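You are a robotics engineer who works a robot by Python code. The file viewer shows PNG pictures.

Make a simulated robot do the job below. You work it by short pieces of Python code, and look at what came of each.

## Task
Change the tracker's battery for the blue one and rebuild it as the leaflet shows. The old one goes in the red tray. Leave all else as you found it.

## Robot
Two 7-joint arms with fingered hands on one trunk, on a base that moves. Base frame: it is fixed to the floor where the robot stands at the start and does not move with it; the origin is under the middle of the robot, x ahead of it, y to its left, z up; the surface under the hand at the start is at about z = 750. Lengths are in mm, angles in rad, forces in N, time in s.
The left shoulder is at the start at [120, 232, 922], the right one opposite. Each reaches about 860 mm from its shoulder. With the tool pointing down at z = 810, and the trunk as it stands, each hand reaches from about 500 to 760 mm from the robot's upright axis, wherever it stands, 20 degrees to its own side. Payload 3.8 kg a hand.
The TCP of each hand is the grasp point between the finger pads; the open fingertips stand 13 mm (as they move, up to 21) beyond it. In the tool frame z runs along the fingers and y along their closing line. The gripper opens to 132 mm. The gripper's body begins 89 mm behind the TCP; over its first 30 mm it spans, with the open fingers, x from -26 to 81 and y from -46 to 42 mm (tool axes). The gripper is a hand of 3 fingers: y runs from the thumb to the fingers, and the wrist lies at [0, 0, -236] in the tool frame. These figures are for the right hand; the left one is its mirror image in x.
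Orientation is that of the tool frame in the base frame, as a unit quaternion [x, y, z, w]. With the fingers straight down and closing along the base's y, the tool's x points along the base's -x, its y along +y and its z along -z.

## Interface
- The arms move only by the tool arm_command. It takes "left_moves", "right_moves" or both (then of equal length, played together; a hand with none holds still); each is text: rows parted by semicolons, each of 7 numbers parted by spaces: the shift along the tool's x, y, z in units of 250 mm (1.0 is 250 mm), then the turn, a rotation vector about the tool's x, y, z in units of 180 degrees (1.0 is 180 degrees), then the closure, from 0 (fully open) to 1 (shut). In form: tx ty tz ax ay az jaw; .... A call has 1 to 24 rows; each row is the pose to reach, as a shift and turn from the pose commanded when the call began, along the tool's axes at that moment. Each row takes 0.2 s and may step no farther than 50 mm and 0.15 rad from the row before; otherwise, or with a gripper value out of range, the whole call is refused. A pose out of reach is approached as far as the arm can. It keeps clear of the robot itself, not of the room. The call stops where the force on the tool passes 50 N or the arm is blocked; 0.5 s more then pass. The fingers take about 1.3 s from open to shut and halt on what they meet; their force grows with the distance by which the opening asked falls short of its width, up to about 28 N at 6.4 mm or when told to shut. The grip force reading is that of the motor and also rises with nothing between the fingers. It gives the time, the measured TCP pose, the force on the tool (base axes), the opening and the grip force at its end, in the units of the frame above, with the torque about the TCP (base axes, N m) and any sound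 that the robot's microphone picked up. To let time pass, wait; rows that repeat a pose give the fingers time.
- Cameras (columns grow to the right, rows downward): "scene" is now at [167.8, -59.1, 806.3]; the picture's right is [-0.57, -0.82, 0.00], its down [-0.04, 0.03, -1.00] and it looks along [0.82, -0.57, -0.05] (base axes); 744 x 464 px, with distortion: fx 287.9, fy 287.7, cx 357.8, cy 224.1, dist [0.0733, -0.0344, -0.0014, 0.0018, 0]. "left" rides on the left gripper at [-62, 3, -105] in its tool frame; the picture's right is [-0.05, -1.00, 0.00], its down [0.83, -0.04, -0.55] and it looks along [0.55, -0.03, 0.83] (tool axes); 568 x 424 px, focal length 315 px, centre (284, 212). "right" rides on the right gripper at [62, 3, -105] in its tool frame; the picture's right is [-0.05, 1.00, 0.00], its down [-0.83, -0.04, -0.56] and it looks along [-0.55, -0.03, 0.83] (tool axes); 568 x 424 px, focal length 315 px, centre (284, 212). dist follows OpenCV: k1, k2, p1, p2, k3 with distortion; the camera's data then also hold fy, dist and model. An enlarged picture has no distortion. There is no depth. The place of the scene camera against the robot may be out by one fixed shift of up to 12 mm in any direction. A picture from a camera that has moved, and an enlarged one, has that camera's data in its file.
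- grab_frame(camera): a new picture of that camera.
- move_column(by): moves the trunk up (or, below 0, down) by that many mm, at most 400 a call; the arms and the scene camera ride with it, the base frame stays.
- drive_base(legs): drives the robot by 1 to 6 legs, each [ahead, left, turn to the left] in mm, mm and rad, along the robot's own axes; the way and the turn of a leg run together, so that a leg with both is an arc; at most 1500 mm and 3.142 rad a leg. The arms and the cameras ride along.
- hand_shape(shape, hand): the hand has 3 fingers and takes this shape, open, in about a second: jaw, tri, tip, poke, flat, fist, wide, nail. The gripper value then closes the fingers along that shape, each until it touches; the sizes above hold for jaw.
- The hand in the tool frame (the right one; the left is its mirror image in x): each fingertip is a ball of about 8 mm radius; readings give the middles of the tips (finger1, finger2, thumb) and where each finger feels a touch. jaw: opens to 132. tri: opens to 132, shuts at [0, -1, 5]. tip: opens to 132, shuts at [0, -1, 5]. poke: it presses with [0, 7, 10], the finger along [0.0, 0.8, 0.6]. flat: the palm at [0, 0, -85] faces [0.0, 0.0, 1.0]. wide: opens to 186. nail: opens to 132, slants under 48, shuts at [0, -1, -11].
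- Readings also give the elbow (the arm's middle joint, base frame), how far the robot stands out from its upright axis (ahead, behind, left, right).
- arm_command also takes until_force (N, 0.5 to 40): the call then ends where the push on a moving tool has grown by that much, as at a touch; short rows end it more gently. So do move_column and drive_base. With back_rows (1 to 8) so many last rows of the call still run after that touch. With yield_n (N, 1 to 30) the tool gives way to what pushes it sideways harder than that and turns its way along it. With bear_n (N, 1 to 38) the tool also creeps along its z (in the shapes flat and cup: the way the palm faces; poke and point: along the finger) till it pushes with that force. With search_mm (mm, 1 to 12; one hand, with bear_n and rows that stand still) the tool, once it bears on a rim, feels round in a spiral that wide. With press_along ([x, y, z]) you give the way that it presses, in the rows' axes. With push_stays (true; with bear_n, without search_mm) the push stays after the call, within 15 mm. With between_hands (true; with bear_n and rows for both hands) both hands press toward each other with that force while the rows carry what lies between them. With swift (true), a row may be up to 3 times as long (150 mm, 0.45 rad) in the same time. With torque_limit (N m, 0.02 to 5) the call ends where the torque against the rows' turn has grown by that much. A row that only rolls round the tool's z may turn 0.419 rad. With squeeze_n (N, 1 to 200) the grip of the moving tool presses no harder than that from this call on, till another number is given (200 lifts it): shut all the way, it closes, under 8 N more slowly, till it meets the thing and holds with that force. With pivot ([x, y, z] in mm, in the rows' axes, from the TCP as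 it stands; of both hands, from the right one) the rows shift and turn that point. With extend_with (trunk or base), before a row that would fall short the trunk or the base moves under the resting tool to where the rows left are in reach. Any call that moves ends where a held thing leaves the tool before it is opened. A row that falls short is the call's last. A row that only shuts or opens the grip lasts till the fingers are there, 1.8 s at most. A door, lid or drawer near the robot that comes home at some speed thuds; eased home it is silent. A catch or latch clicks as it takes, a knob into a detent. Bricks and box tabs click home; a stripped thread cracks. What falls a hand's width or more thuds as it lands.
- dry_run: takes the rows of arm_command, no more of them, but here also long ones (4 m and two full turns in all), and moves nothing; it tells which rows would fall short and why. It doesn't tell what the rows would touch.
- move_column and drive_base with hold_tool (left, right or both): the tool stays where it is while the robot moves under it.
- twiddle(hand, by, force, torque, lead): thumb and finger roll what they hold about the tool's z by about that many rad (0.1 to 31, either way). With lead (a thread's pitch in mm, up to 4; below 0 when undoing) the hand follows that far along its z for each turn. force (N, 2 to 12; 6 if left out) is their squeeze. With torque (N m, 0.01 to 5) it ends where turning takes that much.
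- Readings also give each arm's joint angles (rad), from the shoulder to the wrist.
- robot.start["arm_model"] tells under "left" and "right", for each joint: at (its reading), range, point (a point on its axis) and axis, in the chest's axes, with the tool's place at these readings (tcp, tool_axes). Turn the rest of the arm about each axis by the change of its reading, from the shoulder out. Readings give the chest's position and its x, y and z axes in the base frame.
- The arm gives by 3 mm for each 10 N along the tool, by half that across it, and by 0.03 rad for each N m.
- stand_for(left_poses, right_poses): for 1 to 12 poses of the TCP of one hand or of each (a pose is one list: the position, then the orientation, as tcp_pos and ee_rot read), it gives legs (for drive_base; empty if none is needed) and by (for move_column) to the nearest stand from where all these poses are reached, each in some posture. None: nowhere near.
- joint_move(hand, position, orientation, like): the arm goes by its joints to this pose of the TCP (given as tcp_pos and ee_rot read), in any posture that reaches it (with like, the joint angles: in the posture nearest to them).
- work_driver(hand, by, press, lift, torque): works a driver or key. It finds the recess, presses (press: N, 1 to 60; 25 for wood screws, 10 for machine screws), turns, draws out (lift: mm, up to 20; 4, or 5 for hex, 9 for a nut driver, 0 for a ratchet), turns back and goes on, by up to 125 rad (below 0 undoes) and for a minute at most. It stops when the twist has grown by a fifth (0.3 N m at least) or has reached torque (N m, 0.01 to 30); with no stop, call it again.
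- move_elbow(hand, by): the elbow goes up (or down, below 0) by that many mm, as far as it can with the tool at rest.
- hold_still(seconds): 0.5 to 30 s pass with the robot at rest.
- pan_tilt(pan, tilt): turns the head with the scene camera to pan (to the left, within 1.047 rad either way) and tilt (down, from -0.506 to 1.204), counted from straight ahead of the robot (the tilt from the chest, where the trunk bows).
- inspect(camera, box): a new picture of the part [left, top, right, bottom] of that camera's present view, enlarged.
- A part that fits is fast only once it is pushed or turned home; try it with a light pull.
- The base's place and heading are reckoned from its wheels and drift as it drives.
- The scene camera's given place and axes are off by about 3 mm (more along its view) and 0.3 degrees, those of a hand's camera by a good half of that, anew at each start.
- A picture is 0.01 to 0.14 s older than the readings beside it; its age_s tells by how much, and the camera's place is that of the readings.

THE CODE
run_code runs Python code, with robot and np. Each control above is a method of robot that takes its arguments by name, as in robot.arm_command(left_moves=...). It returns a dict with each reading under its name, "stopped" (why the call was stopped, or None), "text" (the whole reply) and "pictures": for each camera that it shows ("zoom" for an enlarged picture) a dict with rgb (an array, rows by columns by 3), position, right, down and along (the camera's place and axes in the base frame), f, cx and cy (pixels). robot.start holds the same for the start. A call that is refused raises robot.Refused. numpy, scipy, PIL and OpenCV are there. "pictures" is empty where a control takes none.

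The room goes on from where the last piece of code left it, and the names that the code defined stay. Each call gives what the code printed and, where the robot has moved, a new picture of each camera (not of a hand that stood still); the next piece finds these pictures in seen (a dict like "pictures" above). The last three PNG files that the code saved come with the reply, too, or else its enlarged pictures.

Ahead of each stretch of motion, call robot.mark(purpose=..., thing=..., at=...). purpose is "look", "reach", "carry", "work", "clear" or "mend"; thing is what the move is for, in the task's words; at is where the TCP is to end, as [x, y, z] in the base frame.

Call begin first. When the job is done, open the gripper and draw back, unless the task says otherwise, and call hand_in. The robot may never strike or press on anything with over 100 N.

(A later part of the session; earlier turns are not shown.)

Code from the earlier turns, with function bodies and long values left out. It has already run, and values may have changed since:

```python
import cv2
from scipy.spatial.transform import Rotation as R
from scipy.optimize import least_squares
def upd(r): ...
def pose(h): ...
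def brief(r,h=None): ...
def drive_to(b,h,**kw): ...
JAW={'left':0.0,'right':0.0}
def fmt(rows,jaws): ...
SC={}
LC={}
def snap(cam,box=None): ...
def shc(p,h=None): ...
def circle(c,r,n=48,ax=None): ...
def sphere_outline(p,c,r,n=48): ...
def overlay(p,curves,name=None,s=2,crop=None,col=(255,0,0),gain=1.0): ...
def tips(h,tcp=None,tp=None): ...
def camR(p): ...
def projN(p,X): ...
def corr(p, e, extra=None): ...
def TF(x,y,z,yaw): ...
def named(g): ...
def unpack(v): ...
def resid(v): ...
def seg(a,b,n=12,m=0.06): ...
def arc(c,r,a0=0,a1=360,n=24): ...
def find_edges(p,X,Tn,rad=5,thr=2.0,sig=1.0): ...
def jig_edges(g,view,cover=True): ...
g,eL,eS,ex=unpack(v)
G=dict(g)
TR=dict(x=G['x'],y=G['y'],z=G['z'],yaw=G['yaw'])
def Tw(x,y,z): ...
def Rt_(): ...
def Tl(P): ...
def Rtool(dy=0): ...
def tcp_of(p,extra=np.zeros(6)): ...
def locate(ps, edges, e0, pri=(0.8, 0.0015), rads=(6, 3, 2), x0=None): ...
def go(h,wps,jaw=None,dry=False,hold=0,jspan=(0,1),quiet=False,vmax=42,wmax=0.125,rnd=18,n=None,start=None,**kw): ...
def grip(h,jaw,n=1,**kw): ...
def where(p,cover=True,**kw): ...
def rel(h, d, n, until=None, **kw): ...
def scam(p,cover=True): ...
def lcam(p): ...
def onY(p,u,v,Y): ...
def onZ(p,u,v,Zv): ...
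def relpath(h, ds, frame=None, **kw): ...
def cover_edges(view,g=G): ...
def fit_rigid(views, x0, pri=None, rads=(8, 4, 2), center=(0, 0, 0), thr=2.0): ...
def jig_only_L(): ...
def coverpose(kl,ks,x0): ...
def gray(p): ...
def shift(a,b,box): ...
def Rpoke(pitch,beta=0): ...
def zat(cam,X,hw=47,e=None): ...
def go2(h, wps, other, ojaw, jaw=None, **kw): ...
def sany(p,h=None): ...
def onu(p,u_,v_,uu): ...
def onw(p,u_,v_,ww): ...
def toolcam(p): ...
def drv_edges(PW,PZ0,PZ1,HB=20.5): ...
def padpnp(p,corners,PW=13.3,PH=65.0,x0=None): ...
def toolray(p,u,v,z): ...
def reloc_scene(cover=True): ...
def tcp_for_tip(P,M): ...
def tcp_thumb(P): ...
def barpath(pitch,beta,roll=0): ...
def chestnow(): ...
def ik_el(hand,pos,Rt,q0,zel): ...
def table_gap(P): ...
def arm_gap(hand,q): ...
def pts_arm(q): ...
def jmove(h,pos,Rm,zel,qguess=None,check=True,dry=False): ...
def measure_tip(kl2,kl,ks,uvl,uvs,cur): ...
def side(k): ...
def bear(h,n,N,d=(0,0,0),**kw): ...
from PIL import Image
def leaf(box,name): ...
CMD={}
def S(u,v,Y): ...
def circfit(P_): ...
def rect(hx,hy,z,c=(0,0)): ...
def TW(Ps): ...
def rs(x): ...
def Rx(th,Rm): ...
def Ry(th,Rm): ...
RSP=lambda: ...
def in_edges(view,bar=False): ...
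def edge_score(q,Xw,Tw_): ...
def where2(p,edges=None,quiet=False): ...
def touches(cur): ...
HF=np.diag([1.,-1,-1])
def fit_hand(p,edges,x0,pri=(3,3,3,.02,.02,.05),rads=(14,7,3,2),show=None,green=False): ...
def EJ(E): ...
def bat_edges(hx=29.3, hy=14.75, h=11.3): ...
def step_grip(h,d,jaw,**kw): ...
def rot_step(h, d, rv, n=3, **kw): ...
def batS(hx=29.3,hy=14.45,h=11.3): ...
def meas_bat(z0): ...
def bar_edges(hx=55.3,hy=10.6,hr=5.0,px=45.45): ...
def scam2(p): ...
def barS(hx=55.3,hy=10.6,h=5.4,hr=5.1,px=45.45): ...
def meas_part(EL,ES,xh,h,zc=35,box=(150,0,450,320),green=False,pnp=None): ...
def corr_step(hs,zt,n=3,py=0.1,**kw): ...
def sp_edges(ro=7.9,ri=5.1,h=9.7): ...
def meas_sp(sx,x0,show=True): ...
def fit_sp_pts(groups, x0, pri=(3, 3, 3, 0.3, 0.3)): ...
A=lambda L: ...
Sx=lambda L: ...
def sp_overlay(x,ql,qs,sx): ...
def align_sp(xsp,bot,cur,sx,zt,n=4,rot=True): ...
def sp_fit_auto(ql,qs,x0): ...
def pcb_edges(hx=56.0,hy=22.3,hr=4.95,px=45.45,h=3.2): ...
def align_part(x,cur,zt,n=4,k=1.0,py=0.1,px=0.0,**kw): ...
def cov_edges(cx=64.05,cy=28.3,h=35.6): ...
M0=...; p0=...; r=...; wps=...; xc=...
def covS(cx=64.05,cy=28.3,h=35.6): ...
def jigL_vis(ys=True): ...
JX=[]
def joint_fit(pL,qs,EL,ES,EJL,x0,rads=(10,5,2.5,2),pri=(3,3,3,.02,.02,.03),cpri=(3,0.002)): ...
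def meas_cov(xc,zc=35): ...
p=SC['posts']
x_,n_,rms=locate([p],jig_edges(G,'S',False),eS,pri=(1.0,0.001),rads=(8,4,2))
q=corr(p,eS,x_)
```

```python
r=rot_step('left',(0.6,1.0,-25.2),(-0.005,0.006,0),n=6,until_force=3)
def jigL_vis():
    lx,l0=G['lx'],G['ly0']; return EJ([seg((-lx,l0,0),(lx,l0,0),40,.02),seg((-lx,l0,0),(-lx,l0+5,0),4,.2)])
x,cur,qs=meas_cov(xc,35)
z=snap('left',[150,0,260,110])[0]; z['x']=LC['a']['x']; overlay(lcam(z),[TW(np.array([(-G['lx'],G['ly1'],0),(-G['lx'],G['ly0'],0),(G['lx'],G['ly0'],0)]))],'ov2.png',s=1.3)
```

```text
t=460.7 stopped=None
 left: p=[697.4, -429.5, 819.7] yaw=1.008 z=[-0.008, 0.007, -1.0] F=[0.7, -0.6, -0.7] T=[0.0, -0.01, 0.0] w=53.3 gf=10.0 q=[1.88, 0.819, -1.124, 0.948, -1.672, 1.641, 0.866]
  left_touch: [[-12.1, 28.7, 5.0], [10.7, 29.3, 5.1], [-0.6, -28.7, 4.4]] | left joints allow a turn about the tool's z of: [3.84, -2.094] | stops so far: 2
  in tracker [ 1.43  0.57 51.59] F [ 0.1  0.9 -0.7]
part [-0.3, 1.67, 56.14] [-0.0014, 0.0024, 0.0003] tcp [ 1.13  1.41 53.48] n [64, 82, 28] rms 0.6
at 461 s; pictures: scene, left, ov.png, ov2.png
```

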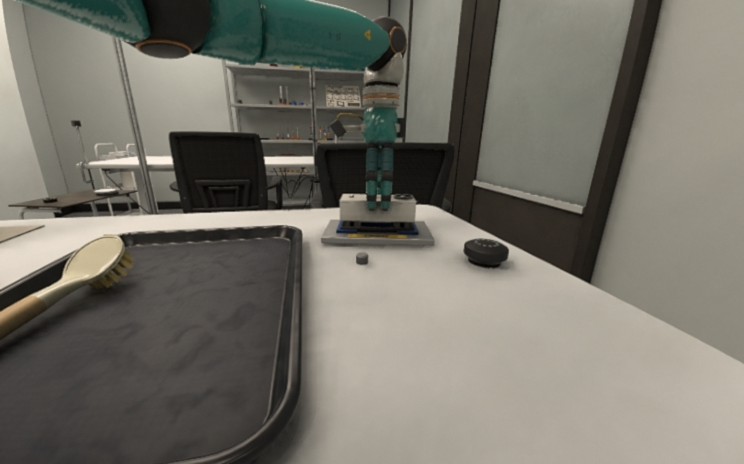

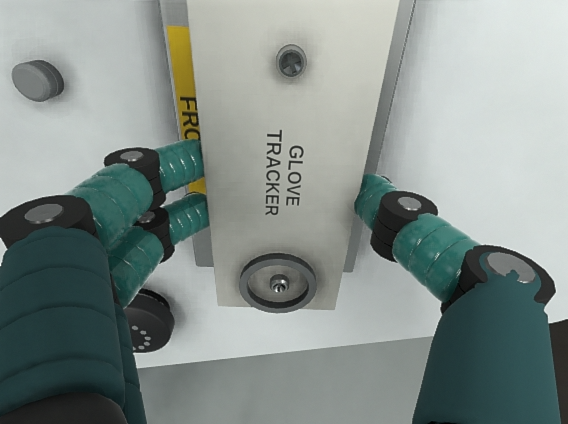

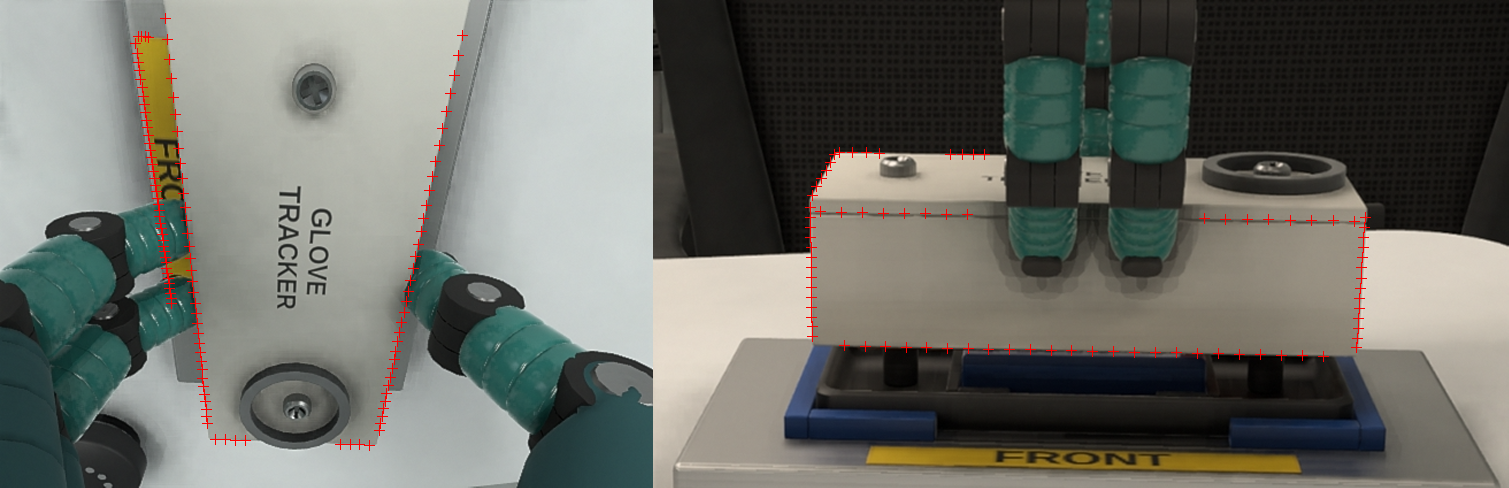

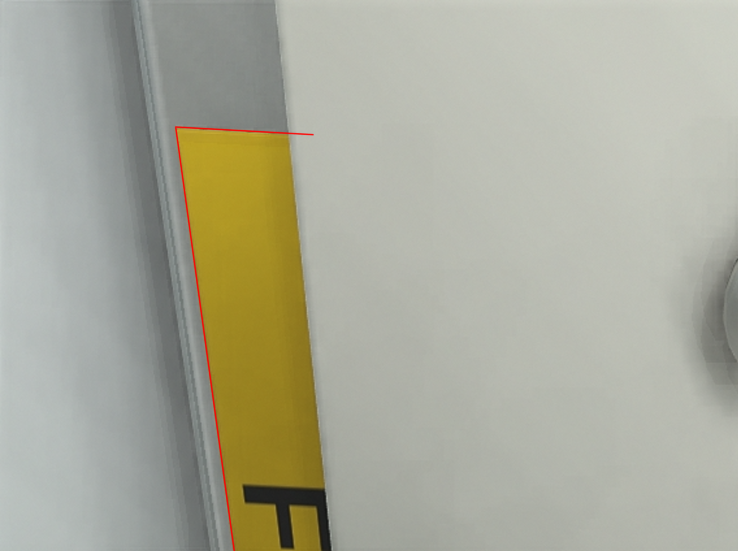

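```python
ql=lcam(LC['g'])
for Y in (54,55,56,57):
    X,T=seg((-45,Y,-0.3),(10,Y,-0.3),14); m,nv,ok=find_edges(ql,TW(X),T@Rt_().T,4); print(Y,np.round([onZ(ql,u-0.0,v-0.0,-0.3)[1] for (u,v),o in zip(m,ok) if o],2))
zz=snap('left',[255,35,325,88])[0]; zz['x']=LC['a']['x']; z2=snap('left',[245,260,315,313])[0]; z2['x']=LC['a']['x']
ztop=x[2]+3.6
a=overlay(lcam(zz),[TW(circle((x[0]-45.45,x[1],ztop-1.2),4.0)),TW(circle((x[0]-45.45,x[1],x[2]),4.0))],None,s=1.3); b=overlay(lcam(z2),[TW(circle((x[0]+45.45,x[1],ztop-1.2),4.0)),TW(circle((x[0]+45.45,x[1],x[2]),4.0))],None,s=1.3)
Image.fromarray(np.hstack([a,b])).save('ov.png')
```

```text
54 [53.82 53.83 53.78 53.89 53.96 53.83 53.85 53.85 53.89 53.93 53.79 54.   54.1  53.8 ]
55 [53.82 53.83 53.8  53.89 53.98 53.83 53.85 53.84 53.89 53.92 53.78 54.   54.07 53.82]
56 [55.58]
57 [57.82 57.91 57.9  57.79 57.73 57.85 58.09 58.09 58.11 58.21 58.29 58.23 58.2  58.36]
at 461 s; pictures: ov.png
```

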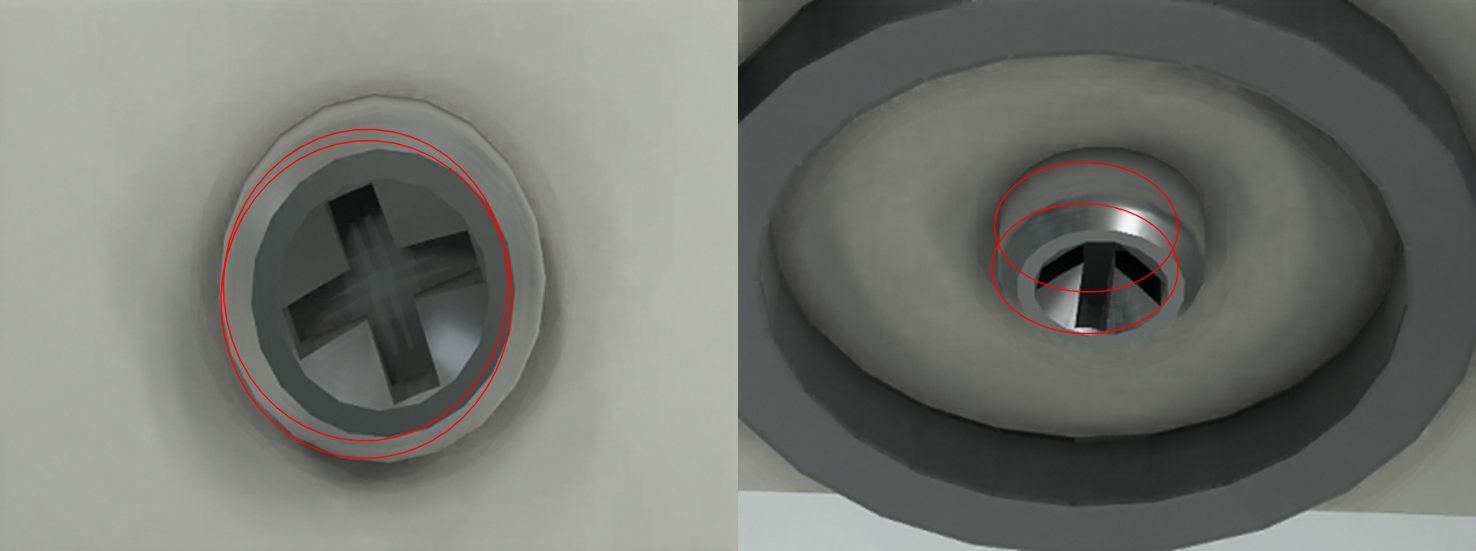

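```python
def jigL_vis():
    lx,l0=G['lx'],G['ly0']; return EJ([seg((-lx,l0,0),(lx,l0,0),40,.02),seg((-lx,l0,0),(-lx,l0+5,0),4,.2),seg((-55,53.87,-0.3),(10,53.87,-0.3),20)])
def heads(x):
    out=[]
    for sx,box in ((-1,[255,35,325,88]),(1,[245,260,315,313])):
        z=snap('left',box)[0]; z['x']=LC['a']['x']; q=lcam(z)
        E=EJ([arc((0,0,3.6),3.6,n=24)]+([arc((0,0,0.1),4.5,120,240,n=10)]))
        y,W=fit_rigid([(q,E)],[x[0]+sx*45.45,x[1]+0.55,x[2],0,0,0],pri=[2,2,0.15,1e-4,1e-4,1e-4],rads=(20,10,5,3)); out.append(y[:3])
    return out
x,cur,qs=meas_cov(xc,35); hd=heads(x)
c=(hd[0]+hd[1])/2
r=rot_step('left',(-0.05-c[0],0.1-c[1],55.2-x[2]),(0,0,-(hd[1][1]-hd[0][1])/91),n=3)
x,cur,qs=meas_cov(xc,35); hd=heads(x)
```

```text
part [-0.3, 1.73, 56.15] [-0.0008, 0.0021, 0.0001] tcp [ 1.1   1.47 53.6 ] n [64, 82, 48] rms 0.59
fit [-46.07, 2.16, 56.03] [-0.0, -0.0, -0.0] n [34] rms 1.12
fit [44.63, 2.42, 56.15] [-0.0, -0.0, 0.0] n [17] rms 0.86
t=461.5 stopped=None
 left: p=[696.0, -428.0, 819.3] yaw=1.008 z=[-0.009, 0.004, -1.0] F=[-0.4, 0.0, -1.8] T=[-0.02, 0.0, 0.03] w=53.3 gf=9.9 q=[1.876, 0.826, -1.122, 0.965, -1.67, 1.641, 0.876]
  left_touch: [[-11.7, 28.8, 4.8], [11.4, 28.7, 5.3], [0.3, -29.0, 3.8]] | left joints allow a turn about the tool's z of: [3.84, -2.094] | stops so far: 2
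  in tracker [ 0.9  -1.41 51.19] F [ 0.2 -0.3 -1.8]
part [-0.13, -0.37, 55.96] [0.0011, 0.0026, 0.0019] tcp [ 1.24 -0.61 53.42] n [63, 82, 49] rms 0.6
fit [-45.93, -0.02, 55.85] [-0.0, -0.0, 0.0] n [34] rms 1.09
fit [44.74, 0.39, 55.97] [0.0, 0.0, 0.0] n [18] rms 0.85
at 462 s; pictures: scene, ov.png
```

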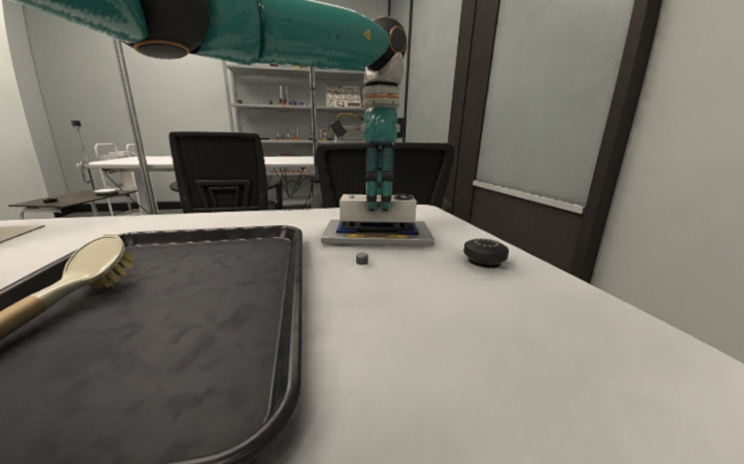

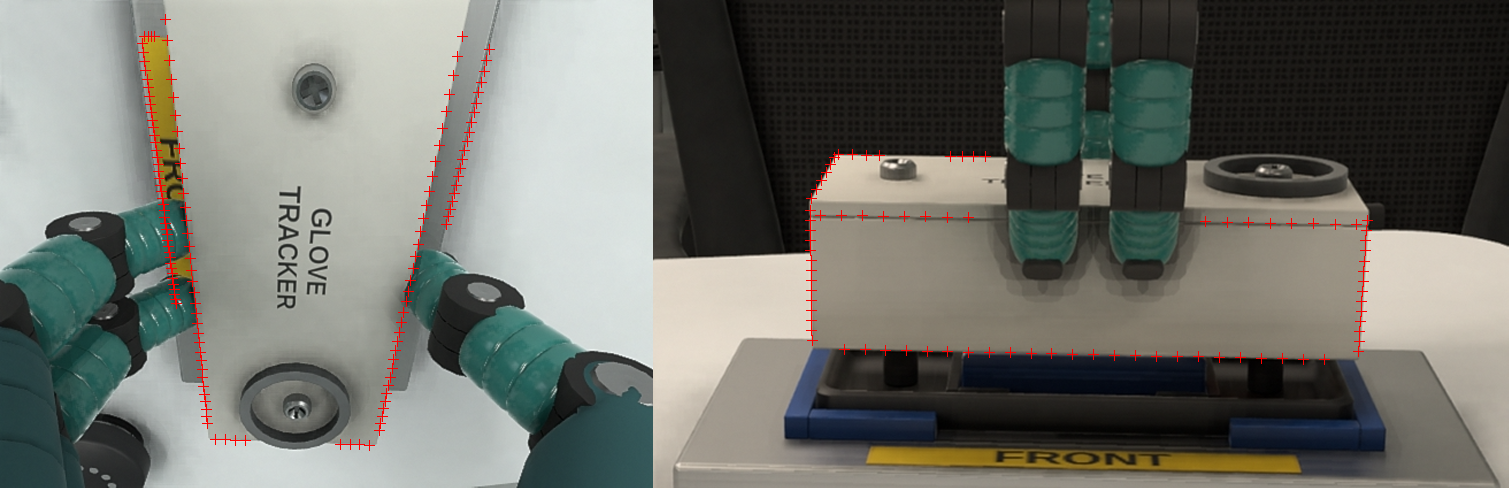

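```python
def head_x(sx,z):
    p=zat('scene',Tw(sx*45,0,z-12),26); q=corr(p,eS,SC['a']['x'])
    E=EJ([seg((s*4.5,0,0.6),(s*4.5,0,2.3),4) for s in (-1,1)]); y,W=fit_rigid([(q,E)],[sx*45.45,0,z,0,0,0],pri=[2,.01,.01,1e-4,1e-4,1e-4],rads=(8,4,2))
    E=EJ([seg((s*4.3,0,5),(s*4.3,0,11),6) for s in (-1,1)]); y2,W=fit_rigid([(q,E)],[sx*45.45,0,0,0,0,0],pri=[2,.01,.01,1e-4,1e-4,1e-4],rads=(8,4,2),thr=0.8)
    return y[0]
hx=[head_x(s,56.0) for s in (-1,1)]
dx=float(np.clip(-0.05-(np.mean(hx)+(hd[0][0]+hd[1][0])/2)/2,-0.6,0.6)); print(hx,dx)
r=relpath('left',[(dx,-0.05,-1),(dx,-0.05,-2.2),(dx,-0.05,-3.6),(dx,-0.05,-5.2),(dx,-0.05,-7),(dx,-0.05,-9),(dx,-0.05,-10.5),(dx,-0.05,-12)],until_force=2.5)
x,cur,qs=meas_cov(xc,30)
SC['b']=zat('scene',Tw(0,0,40),46); Image.fromarray(SC['b']['rgb']).resize((1488,int(SC['b']['rgb'].shape[0]*2)),Image.LANCZOS).save('ov2.png')
```

```text
fit [-46.0, 0.0, 56.0] [-0.0, 0.0, -0.0] n [8] rms 0.44
numpy/_core/fromnumeric.py:3860: RuntimeWarning: Mean of empty slice.
  return _methods._mean(a, axis=axis, dtype=dtype,
numpy/_core/_methods.py:144: RuntimeWarning: invalid value encountered in scalar divide
  ret = ret.dtype.type(ret / rcount)
fit [-45.45, 0.0, 0.0] [0.0, 0.0, 0.0] n [0] rms nan
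fit [45.07, 0.0, 56.0] [0.0, 0.0, 0.0] n [4] rms 0.94
fit [45.45, 0.0, 0.0] [0.0, 0.0, 0.0] n [0] rms nan
[np.float64(-46.00410237867572), np.float64(45.07013031491303)] 0.4786413973339581
t=463.9 stopped=stopped in row 8 (left hand): the force on the tool changed by as much as was asked; the commanded pose now lies on the row's line, as far along as the tool got
 left: p=[696.0, -430.3, 808.8] yaw=1.008 z=[-0.009, 0.004, -1.0] F=[1.0, 0.9, 1.1] T=[-0.02, 0.03, -0.05] w=53.5 gf=10.4 q=[1.861, 0.817, -1.127, 0.962, -1.676, 1.621, 0.876]
  left_touch: [[-12.7, 29.1, 5.1], [11.1, 29.2, 5.2], [0.3, -28.5, 4.9]] | left joints allow a turn about the tool's z of: [3.84, -2.094] | stops so far: 2 | stopped in row 8 (left hand): the force on the tool changed by as much as was asked; the commanded pose now lies on the row's line, as far along as the tool got
  in tracker [ 2.85 -0.19 40.69]
part [0.82, -0.37, 45.61] [0.0004, 0.001, 0.002] tcp [ 2.2  -0.61 42.86] n [64, 82, 47] rms 0.53
at 464 s; pictures: scene, left, ov.png, ov2.png
```

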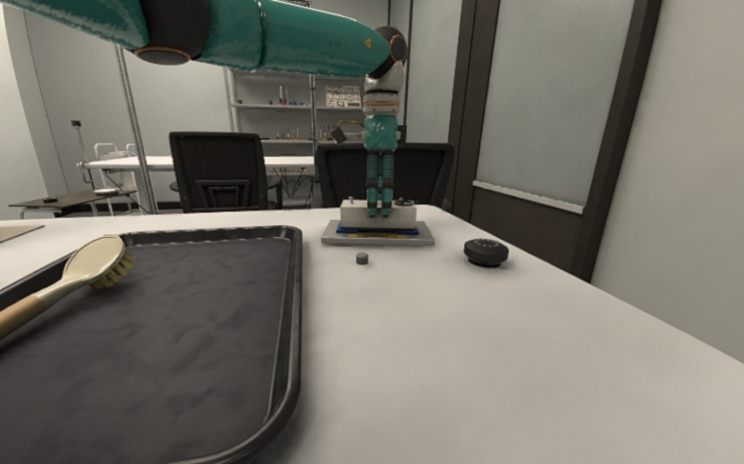

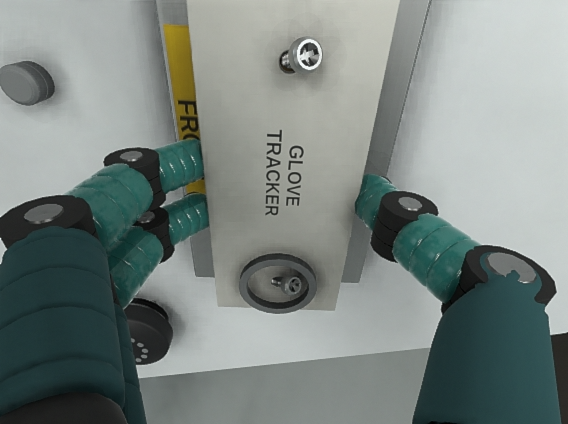

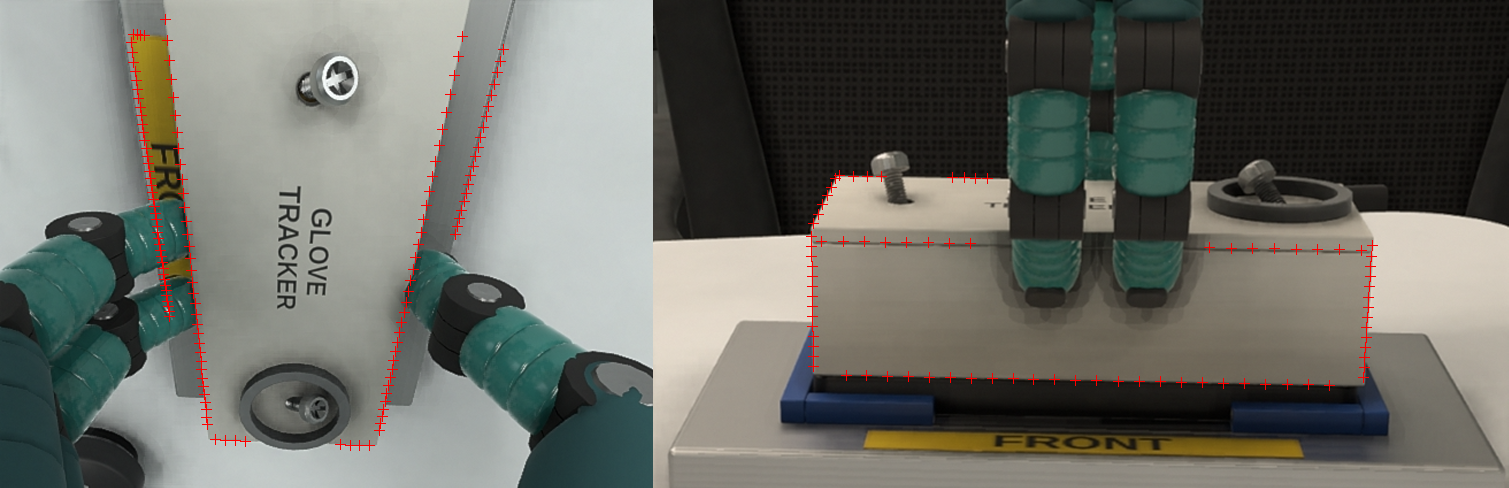

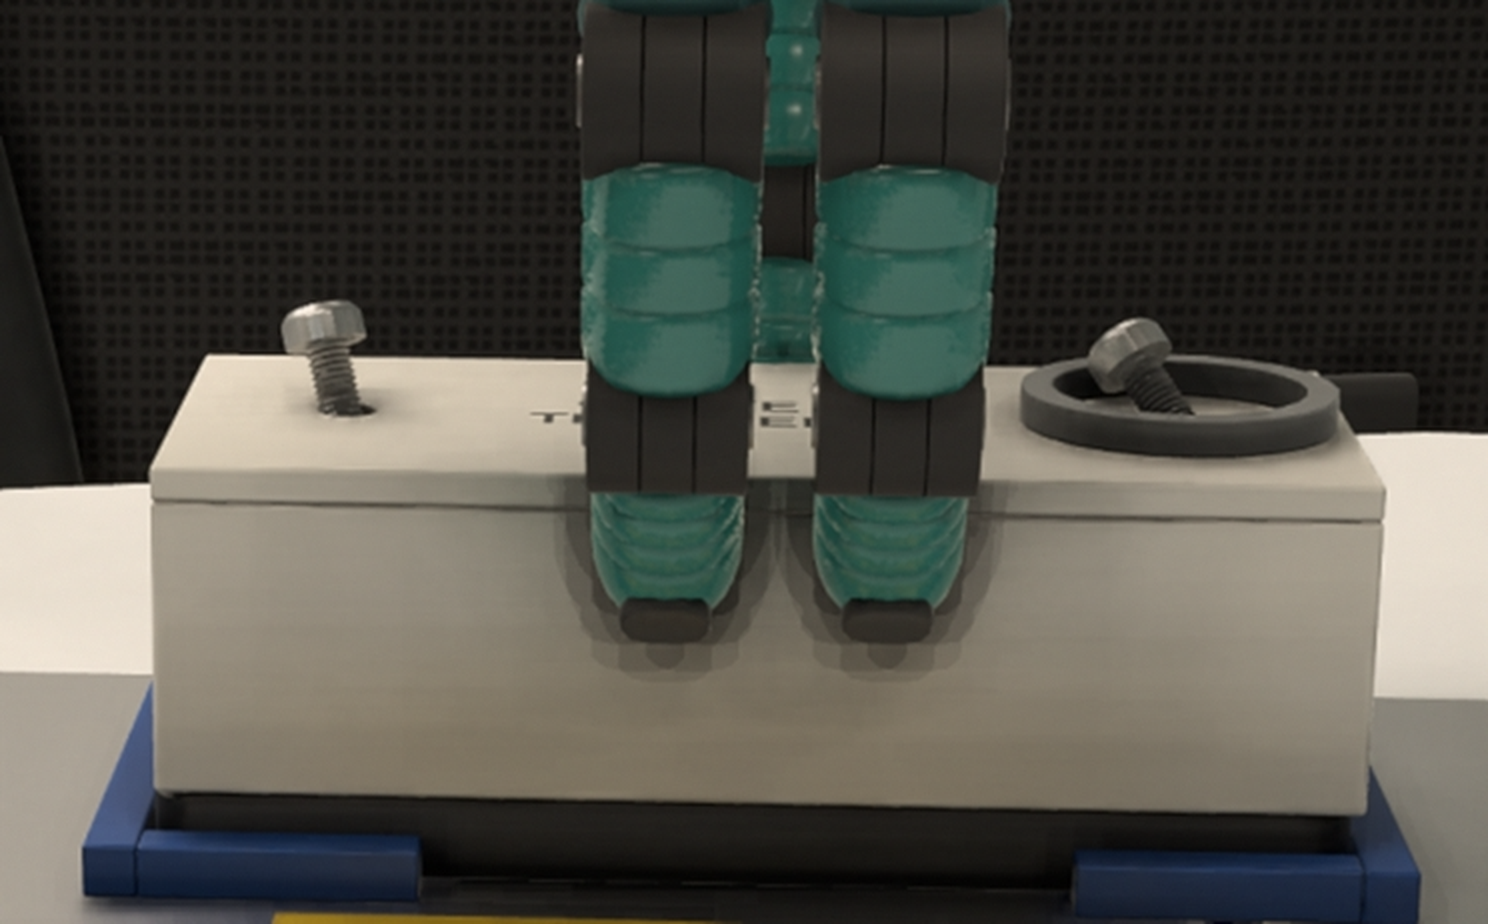

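```python
def views(sx,zc=50):
    box=[265,22,345,82] if sx<0 else [250,252,330,312]
    pl=snap('left',box)[0]; pl['x']=LC['a']['x']; ps=zat('scene',Tw(sx*45,0,zc),11); return lcam(pl),corr(ps,eS,SC['a']['x'])
V={s:views(s) for s in (-1,1)}
def up(q,s=1.3): return cv2.resize(q['rgb'],None,fx=s,fy=s,interpolation=cv2.INTER_CUBIC)
rows=[np.hstack([V[s][0]['rgb'],V[s][1]['rgb'][19:443]]) for s in (-1,1)]
Image.fromarray(np.clip(np.vstack(rows)*1.15,0,255).astype('u1')).save('ov.png')
```

```text
at 464 s; pictures: ov.png
```

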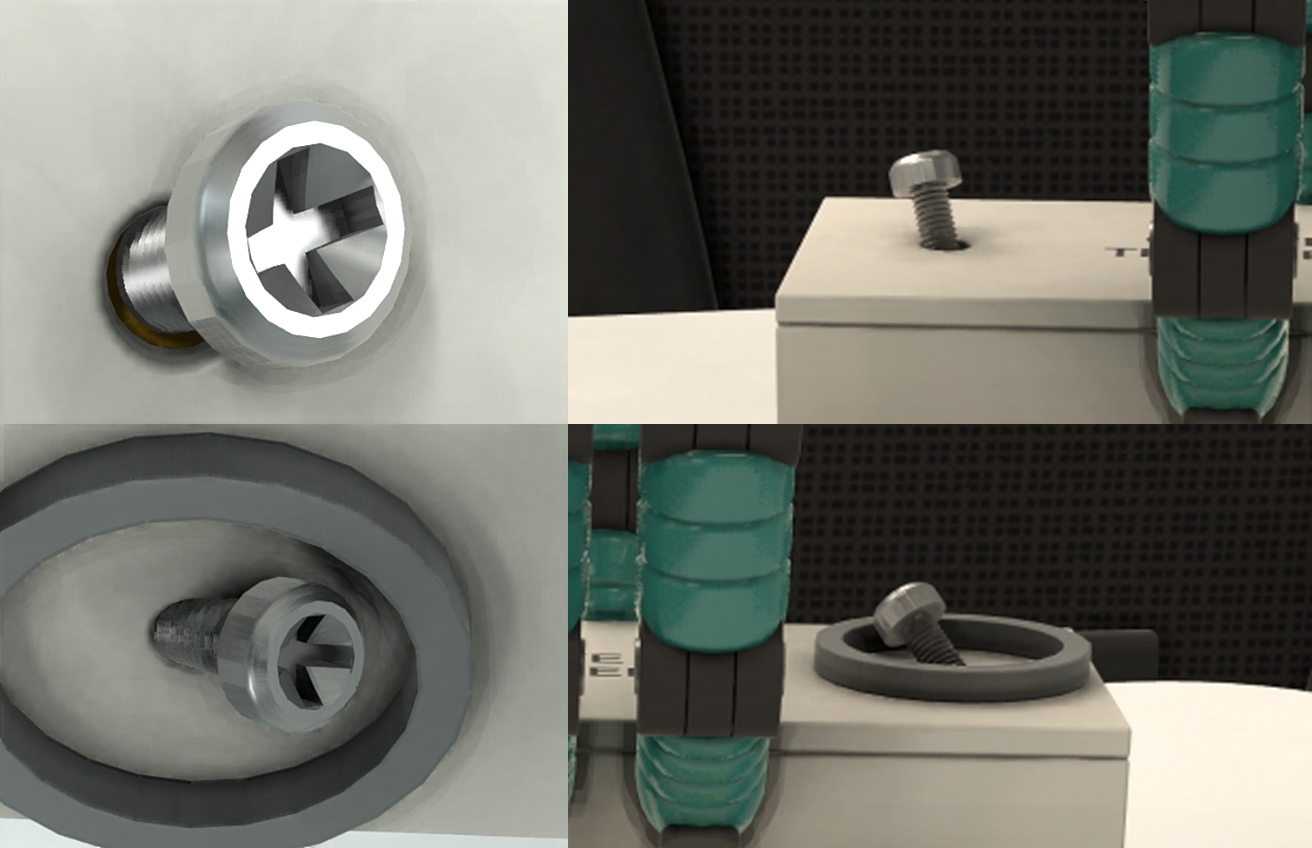

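```python
def screw_model(x,L=12.0):
    Rm=R.from_rotvec([x[3],x[4],0]).as_matrix()
    return [circle((0,0,z),r_,72)@Rm.T+x[:3] for r_,z in ((3.6,0),(4.5,-1.1),(4.5,-3.6),(2.2,-3.6),(2.2,-3.6-L))], x[:3]+Rm@[0,0,-3.6-L], Rm[:,2]
def fit_screw(ql,qs,ptsL,axL,axS,topS,x0):
    t=np.linspace(0,2*np.pi,720); O=np.array([TR['x'],TR['y'],TR['z']]); F=Rt_()
    def rs(x):
        Rm=R.from_rotvec([x[3],x[4],0]).as_matrix(); out=[]
        uv=projN(ql,(np.stack([3.6*np.cos(t),3.6*np.sin(t),0*t],1)@Rm.T+x[:3])@F.T+O)
        for p_ in ptsL:
            d=uv-p_; i=np.argmin((d**2).sum(1)); tg=uv[(i+1)%720]-uv[i-1]; tg/=np.linalg.norm(tg); out.append((d[i][0]*tg[1]-d[i][1]*tg[0])/3)
        for q,pts,w in ((ql,axL,3),(qs,axS,1)):
            a,b=projN(q,np.array([x[:3],x[:3]-12*Rm[:,2]])@F.T+O); tg=(b-a)/np.linalg.norm(b-a)
            for p_ in pts: d=np.array(p_)-a; out.append((d[0]*tg[1]-d[1]*tg[0])/w)
        out+=list((projN(qs,(x[:3]-1.9*Rm[:,2])@F.T+O)[0]-topS)/1.0)
        return np.array(out)
    f=least_squares(rs,x0,x_scale=[1,1,1,.1,.1],diff_step=1e-3); x=f.x; cs,tip,ax=screw_model(x)
    print('head top',x[:3].round(2),'axis',ax.round(3),'tilt deg',round(np.degrees(np.arccos(ax[2])),1),'tip',tip.round(2),'rms',round(float(np.sqrt(np.mean(f.fun**2))),2)); return x
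Sp=lambda u,v,row:(u-568,v-424*row+19)
xl=fit_screw(*V[-1],np.array([(228,220),(237,170),(270,133),(315,121),(365,137),(395,180),(404,235),(390,290),(355,327),(315,338),(270,322),(238,280)],float),[(165,273)],[Sp(930,195,0),Sp(937,232,0)],np.array(Sp(925,173,0)),np.array([-47.,5,56,-0.45,-0.2]))
xr=fit_screw(*V[1],np.array([(277,665),(285,630),(305,607),(330,601),(355,620),(364,655),(355,692),(335,715),(310,720),(285,700)],float)-[0,424],[(185,633-424),(210,637-424)],[Sp(922,632,1),Sp(941,660,1)],np.array(Sp(910,612,1)),np.array([41.,8,54,-0.6,-0.4]))
rows=[]
for s,xx in ((-1,xl),(1,xr)):
    cs=[TW(c) for c in screw_model(xx)[0]]+[TW(circle((x[0]+s*45.45,x[1]+s*45.45*x[5],zz_),3.0)) for zz_ in (45.6,42.4)]+[TW(circle((s*45.45-0.05,0.1,41.6),2.3))]
    rows.append(np.hstack([overlay(V[s][0],cs,None,s=1),overlay(V[s][1],cs,None,s=1)[19:443]]))
Image.fromarray(np.vstack(rows)).save('ov.png')
```

```text
head top [-48.42   4.43  55.88] axis [-0.25  0.37  0.9 ] tilt deg 26.5 tip [-44.47  -1.32  41.92] rms 0.75
head top [40.29  7.   52.99] axis [-0.49  0.62  0.61] tilt deg 52.7 tip [47.95 -2.76 43.53] rms 0.99
at 464 s; pictures: ov.png
```

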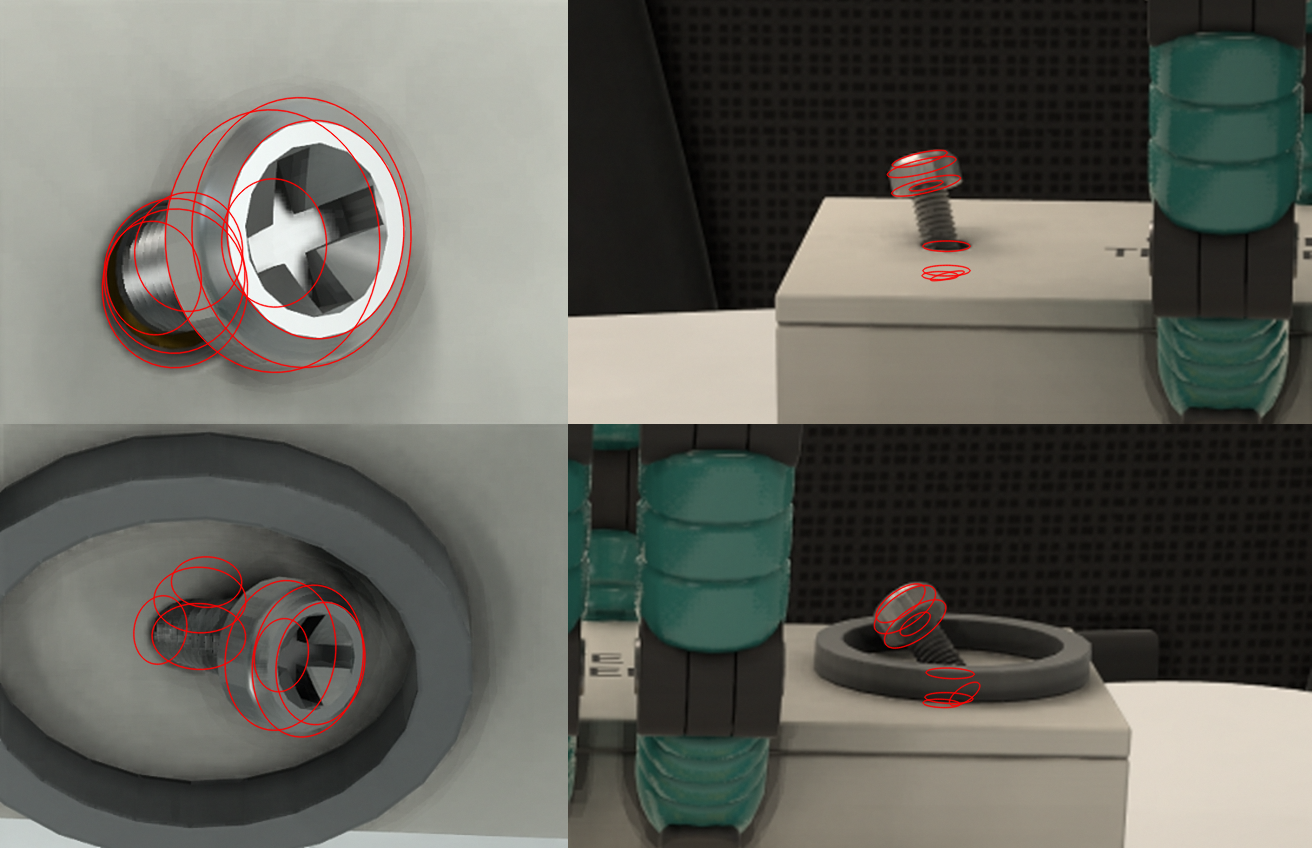

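```python
robot.mark(purpose='mend',thing='cover',at=Tw(1.35,-0.15,43).tolist())
r=relpath('left',[(-0.3,0.15,0.4),(-0.6,0.3,0.5),(-0.9,0.45,0.5),(-0.9,0.45,0.2)])
x,cur,qs=meas_cov(xc,30)
V={s:views(s) for s in (-1,1)}
rows=[np.hstack([V[s][0]['rgb'],V[s][1]['rgb'][19:443]]) for s in (-1,1)]
Image.fromarray(np.clip(np.vstack(rows)*1.15,0,255).astype('u1')).save('ov.png')
```

```text
t=465.4 stopped=None
 left: p=[696.4, -428.1, 808.1] yaw=1.008 z=[-0.009, 0.004, -1.0] F=[0.5, 0.6, -0.3] T=[0.01, 0.0, 0.0] w=53.5 gf=9.5 q=[1.861, 0.82, -1.126, 0.965, -1.676, 1.623, 0.876]
  left_touch: [[-12.5, 29.2, 5.2], [10.7, 29.1, 5.3], [0.3, -29.5, 3.7]] | left joints allow a turn about the tool's z of: [3.84, -2.094] | stops so far: 2
  in tracker [ 0.78 -1.02 39.99]
part [0.55, -0.05, 45.95] [0.0006, 0.0013, 0.0017] tcp [ 1.8  -0.29 43.33] n [63, 80, 47] rms 0.54
at 467 s; pictures: scene, ov.png
```

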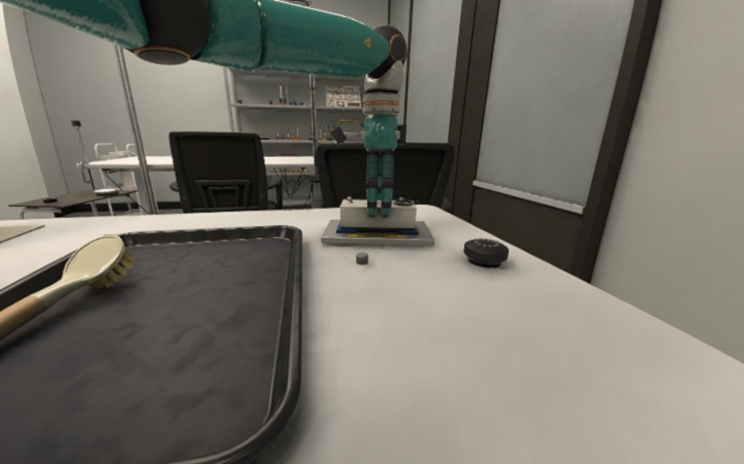

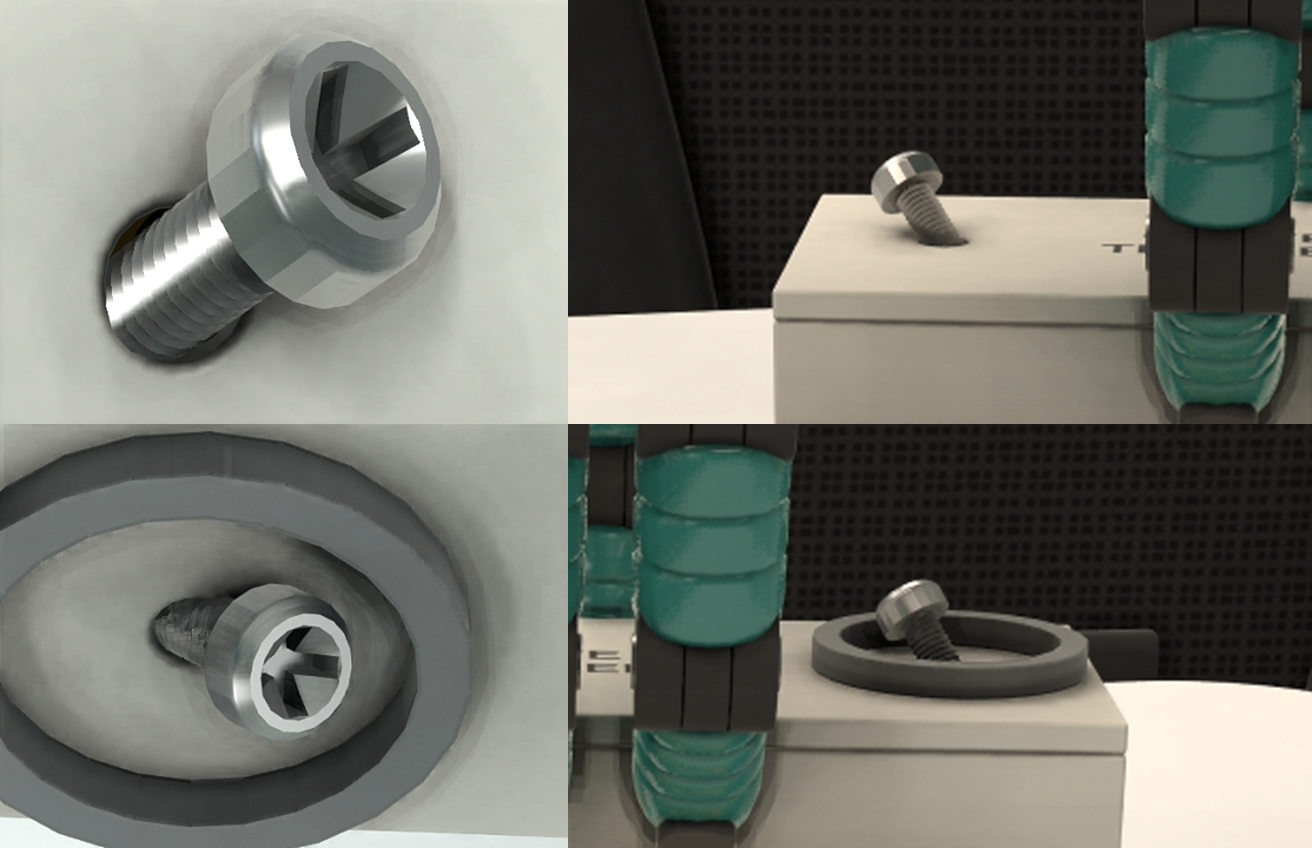

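```python
V={s:views(s) for s in (-1,1)}
rows=[np.hstack([V[s][0]['rgb'],V[s][1]['rgb'][19:443]]) for s in (-1,1)]
Image.fromarray(np.clip(np.vstack(rows)*1.15,0,255).astype('u1')).save('ov.png')
print(robot.grab_frame(camera='left')['text'])
```

```text
taken
at 467 s; pictures: ov.png
```

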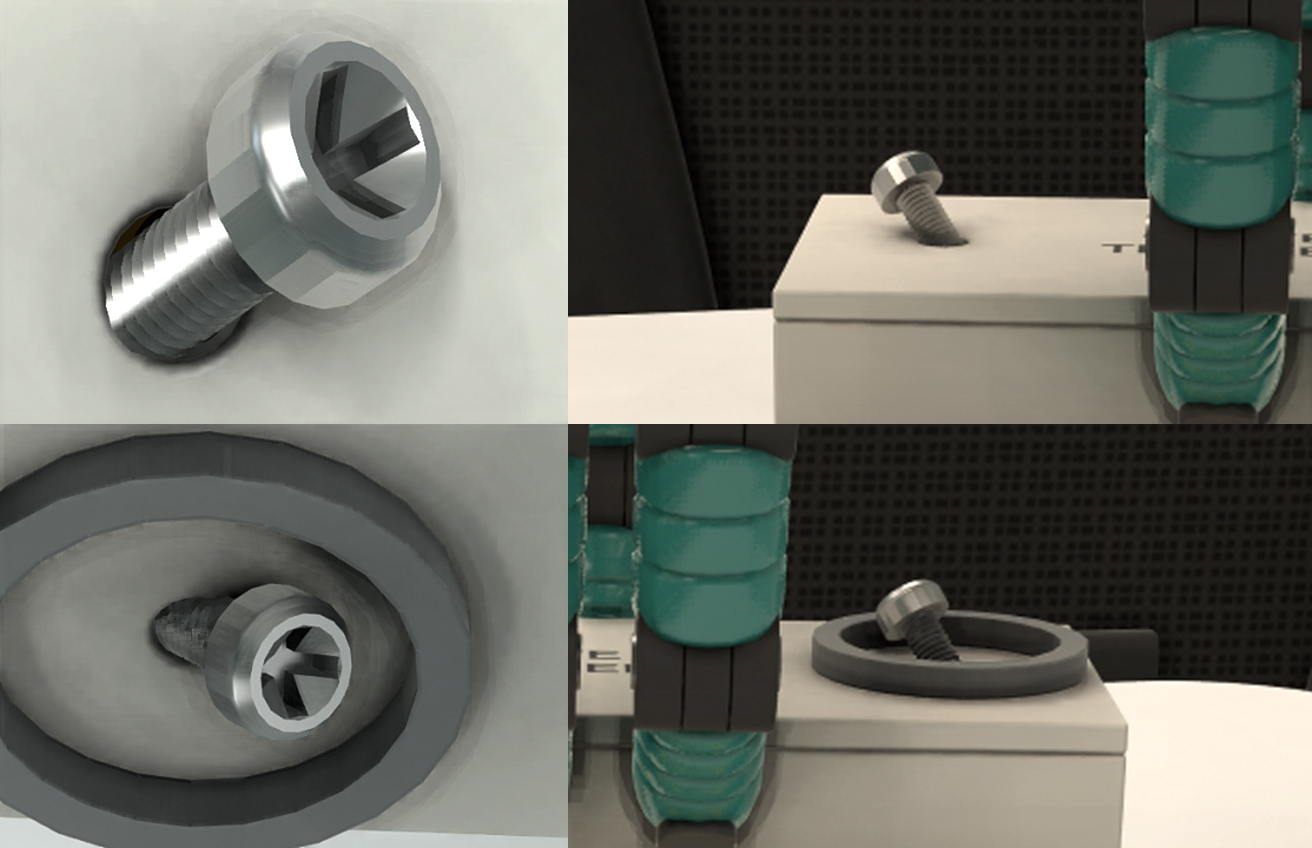

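```python
r=relpath('left',[(-0.35,0.05,0),(-0.65,0.1,-0.2),(-0.65,0.1,-0.7)])
x,cur,qs=meas_cov(xc,30)
V={s:views(s) for s in (-1,1)}
rows=[np.hstack([V[s][0]['rgb'],V[s][1]['rgb'][19:443]]) for s in (-1,1)]
Image.fromarray(np.clip(np.vstack(rows)*1.15,0,255).astype('u1')).save('ov.png')
```

```text
t=468.1 stopped=None
 left: p=[696.8, -427.9, 807.9] yaw=1.008 z=[-0.009, 0.004, -1.0] F=[-0.2, 0.3, -0.4] T=[-0.05, -0.01, 0.03] w=53.5 gf=10.3 q=[1.861, 0.82, -1.126, 0.963, -1.676, 1.623, 0.874]
  left_touch: [[-11.5, 29.1, 4.1], [11.3, 28.1, 6.0], [0.2, -28.2, 4.0]] | left joints allow a turn about the tool's z of: [3.84, -2.094] | stops so far: 2
  in tracker [ 0.4  -0.79 39.79]
part [-0.43, -0.29, 45.81] [0.0007, 0.0008, 0.0006] tcp [ 0.88 -0.55 43.15] n [64, 80, 45] rms 0.53
at 473 s; pictures: scene, ov.png
```

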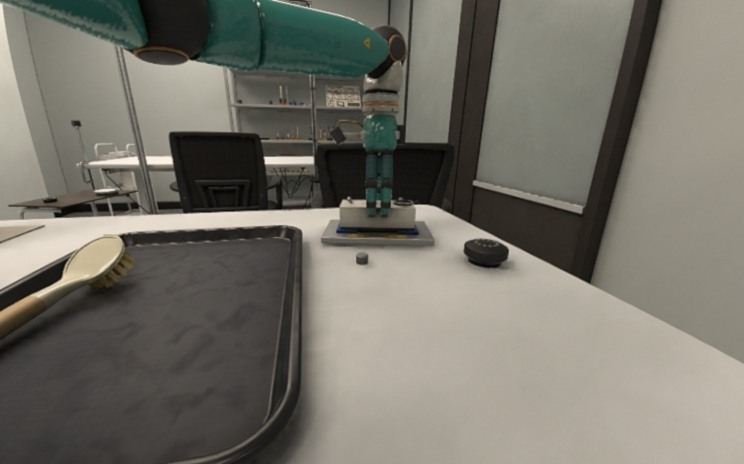

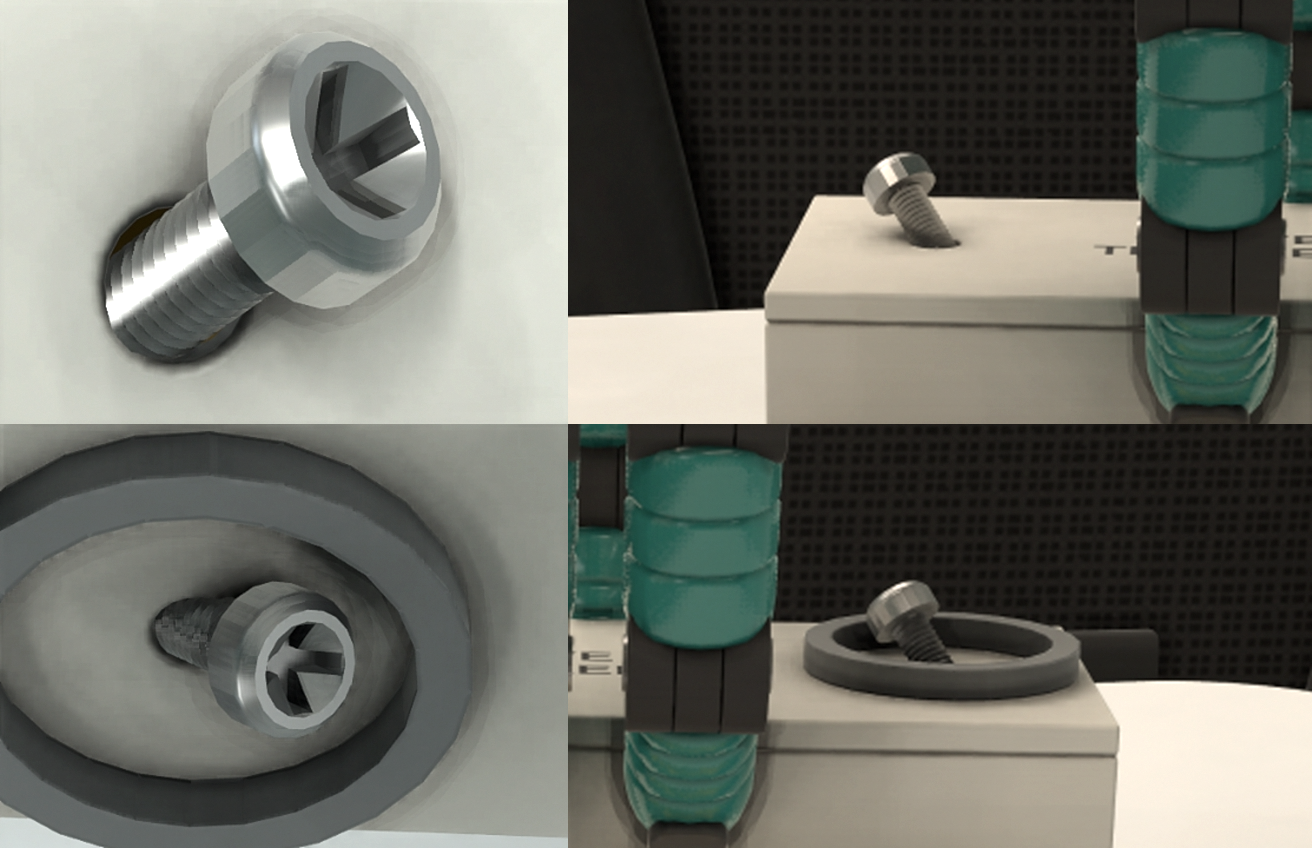

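```python
robot.mark(purpose='clear',thing='cover',at=Tw(1,0,75).tolist())
r=grip('left',0.48)
robot.mark(purpose='mend',thing='right screw',at=Tw(41,5,80).tolist())
CMD['left']=None; p0,M0=pose('left'); RN=Rtool(-0.98)
r=go('left',[(p0+[0,0,32],M0),(Tw(20,2,90),Rtool(-0.3)),(Tw(41,5,88),RN)],vmax=35)
r=upd(robot.hand_shape(shape='nail',hand='left')); JAW['left']=0.0; brief(r,'left'); print(r['left_fingertips'])
r=grip('left',0.84,squeeze_n=4)
SC['n']=zat('scene',Tw(41,5,85),62); LC['n']=snap('left')[0]; side('n')
```

```text
t=474.3 stopped=None
 left: p=[696.8, -427.9, 808.2] yaw=1.008 z=[-0.009, 0.004, -1.0] F=[-0.1, 0.3, 0.0] T=[0.03, -0.03, -0.02] w=67.8 gf=0.1 q=[1.861, 0.82, -1.126, 0.963, -1.676, 1.623, 0.874]
  left joints allow a turn about the tool's z of: [3.84, -2.094] | stops so far: 2
  tips [[-11.4, 42.1, 5.0], [11.9, 41.8, 4.8], [0.2, -43.1, 3.6]]
t=477.0 stopped=None
 left: p=[679.9, -465.1, 855.4] yaw=0.036 z=[0.002, 0.0, -1.0] F=[0.3, -0.3, 0.4] T=[-0.02, 0.0, -0.02] w=67.8 gf=0.1 q=[1.995, 0.703, -1.155, 0.778, -1.662, 1.676, -0.133]
  left joints allow a turn about the tool's z of: [2.793, -3.142] | stops so far: 2
  err [-0.25  0.29 -0.71] [0.0, -0.002, 0.0047] in tracker [40.89  4.63 87.29] tips [[-11.4, 42.1, 5.0], [11.9, 41.8, 4.8], [0.2, -43.1, 3.6]] chest z 1051.0
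t=477.9 stopped=None
 left: p=[680.0, -465.1, 855.4] yaw=0.038 z=[0.002, -0.002, -1.0] F=[0.4, 0.7, -0.6] T=[0.01, 0.01, -0.02] w=131.8 gf=0.1 q=[1.995, 0.703, -1.155, 0.78, -1.662, 1.676, -0.131]
  stops so far: 2
[[-11.9, 72.8, 6.0], [12.2, 72.9, 5.6], [0.3, -75.1, 5.1]]
t=480.6 stopped=None
 left: p=[680.0, -465.1, 855.4] yaw=0.038 z=[0.002, 0.0, -1.0] F=[0.8, -0.4, 0.3] T=[-0.02, 0.01, -0.03] w=22.2 gf=0.0 q=[1.995, 0.703, -1.155, 0.78, -1.662, 1.676, -0.131]
  left joints allow a turn about the tool's z of: [2.793, -3.142] | stops so far: 2
  tips [[-11.6, 17.9, -11.4], [12.1, 18.2, -11.1], [-0.1, -20.1, -12.4]]
at 481 s; pictures: scene, left, ov.png
```

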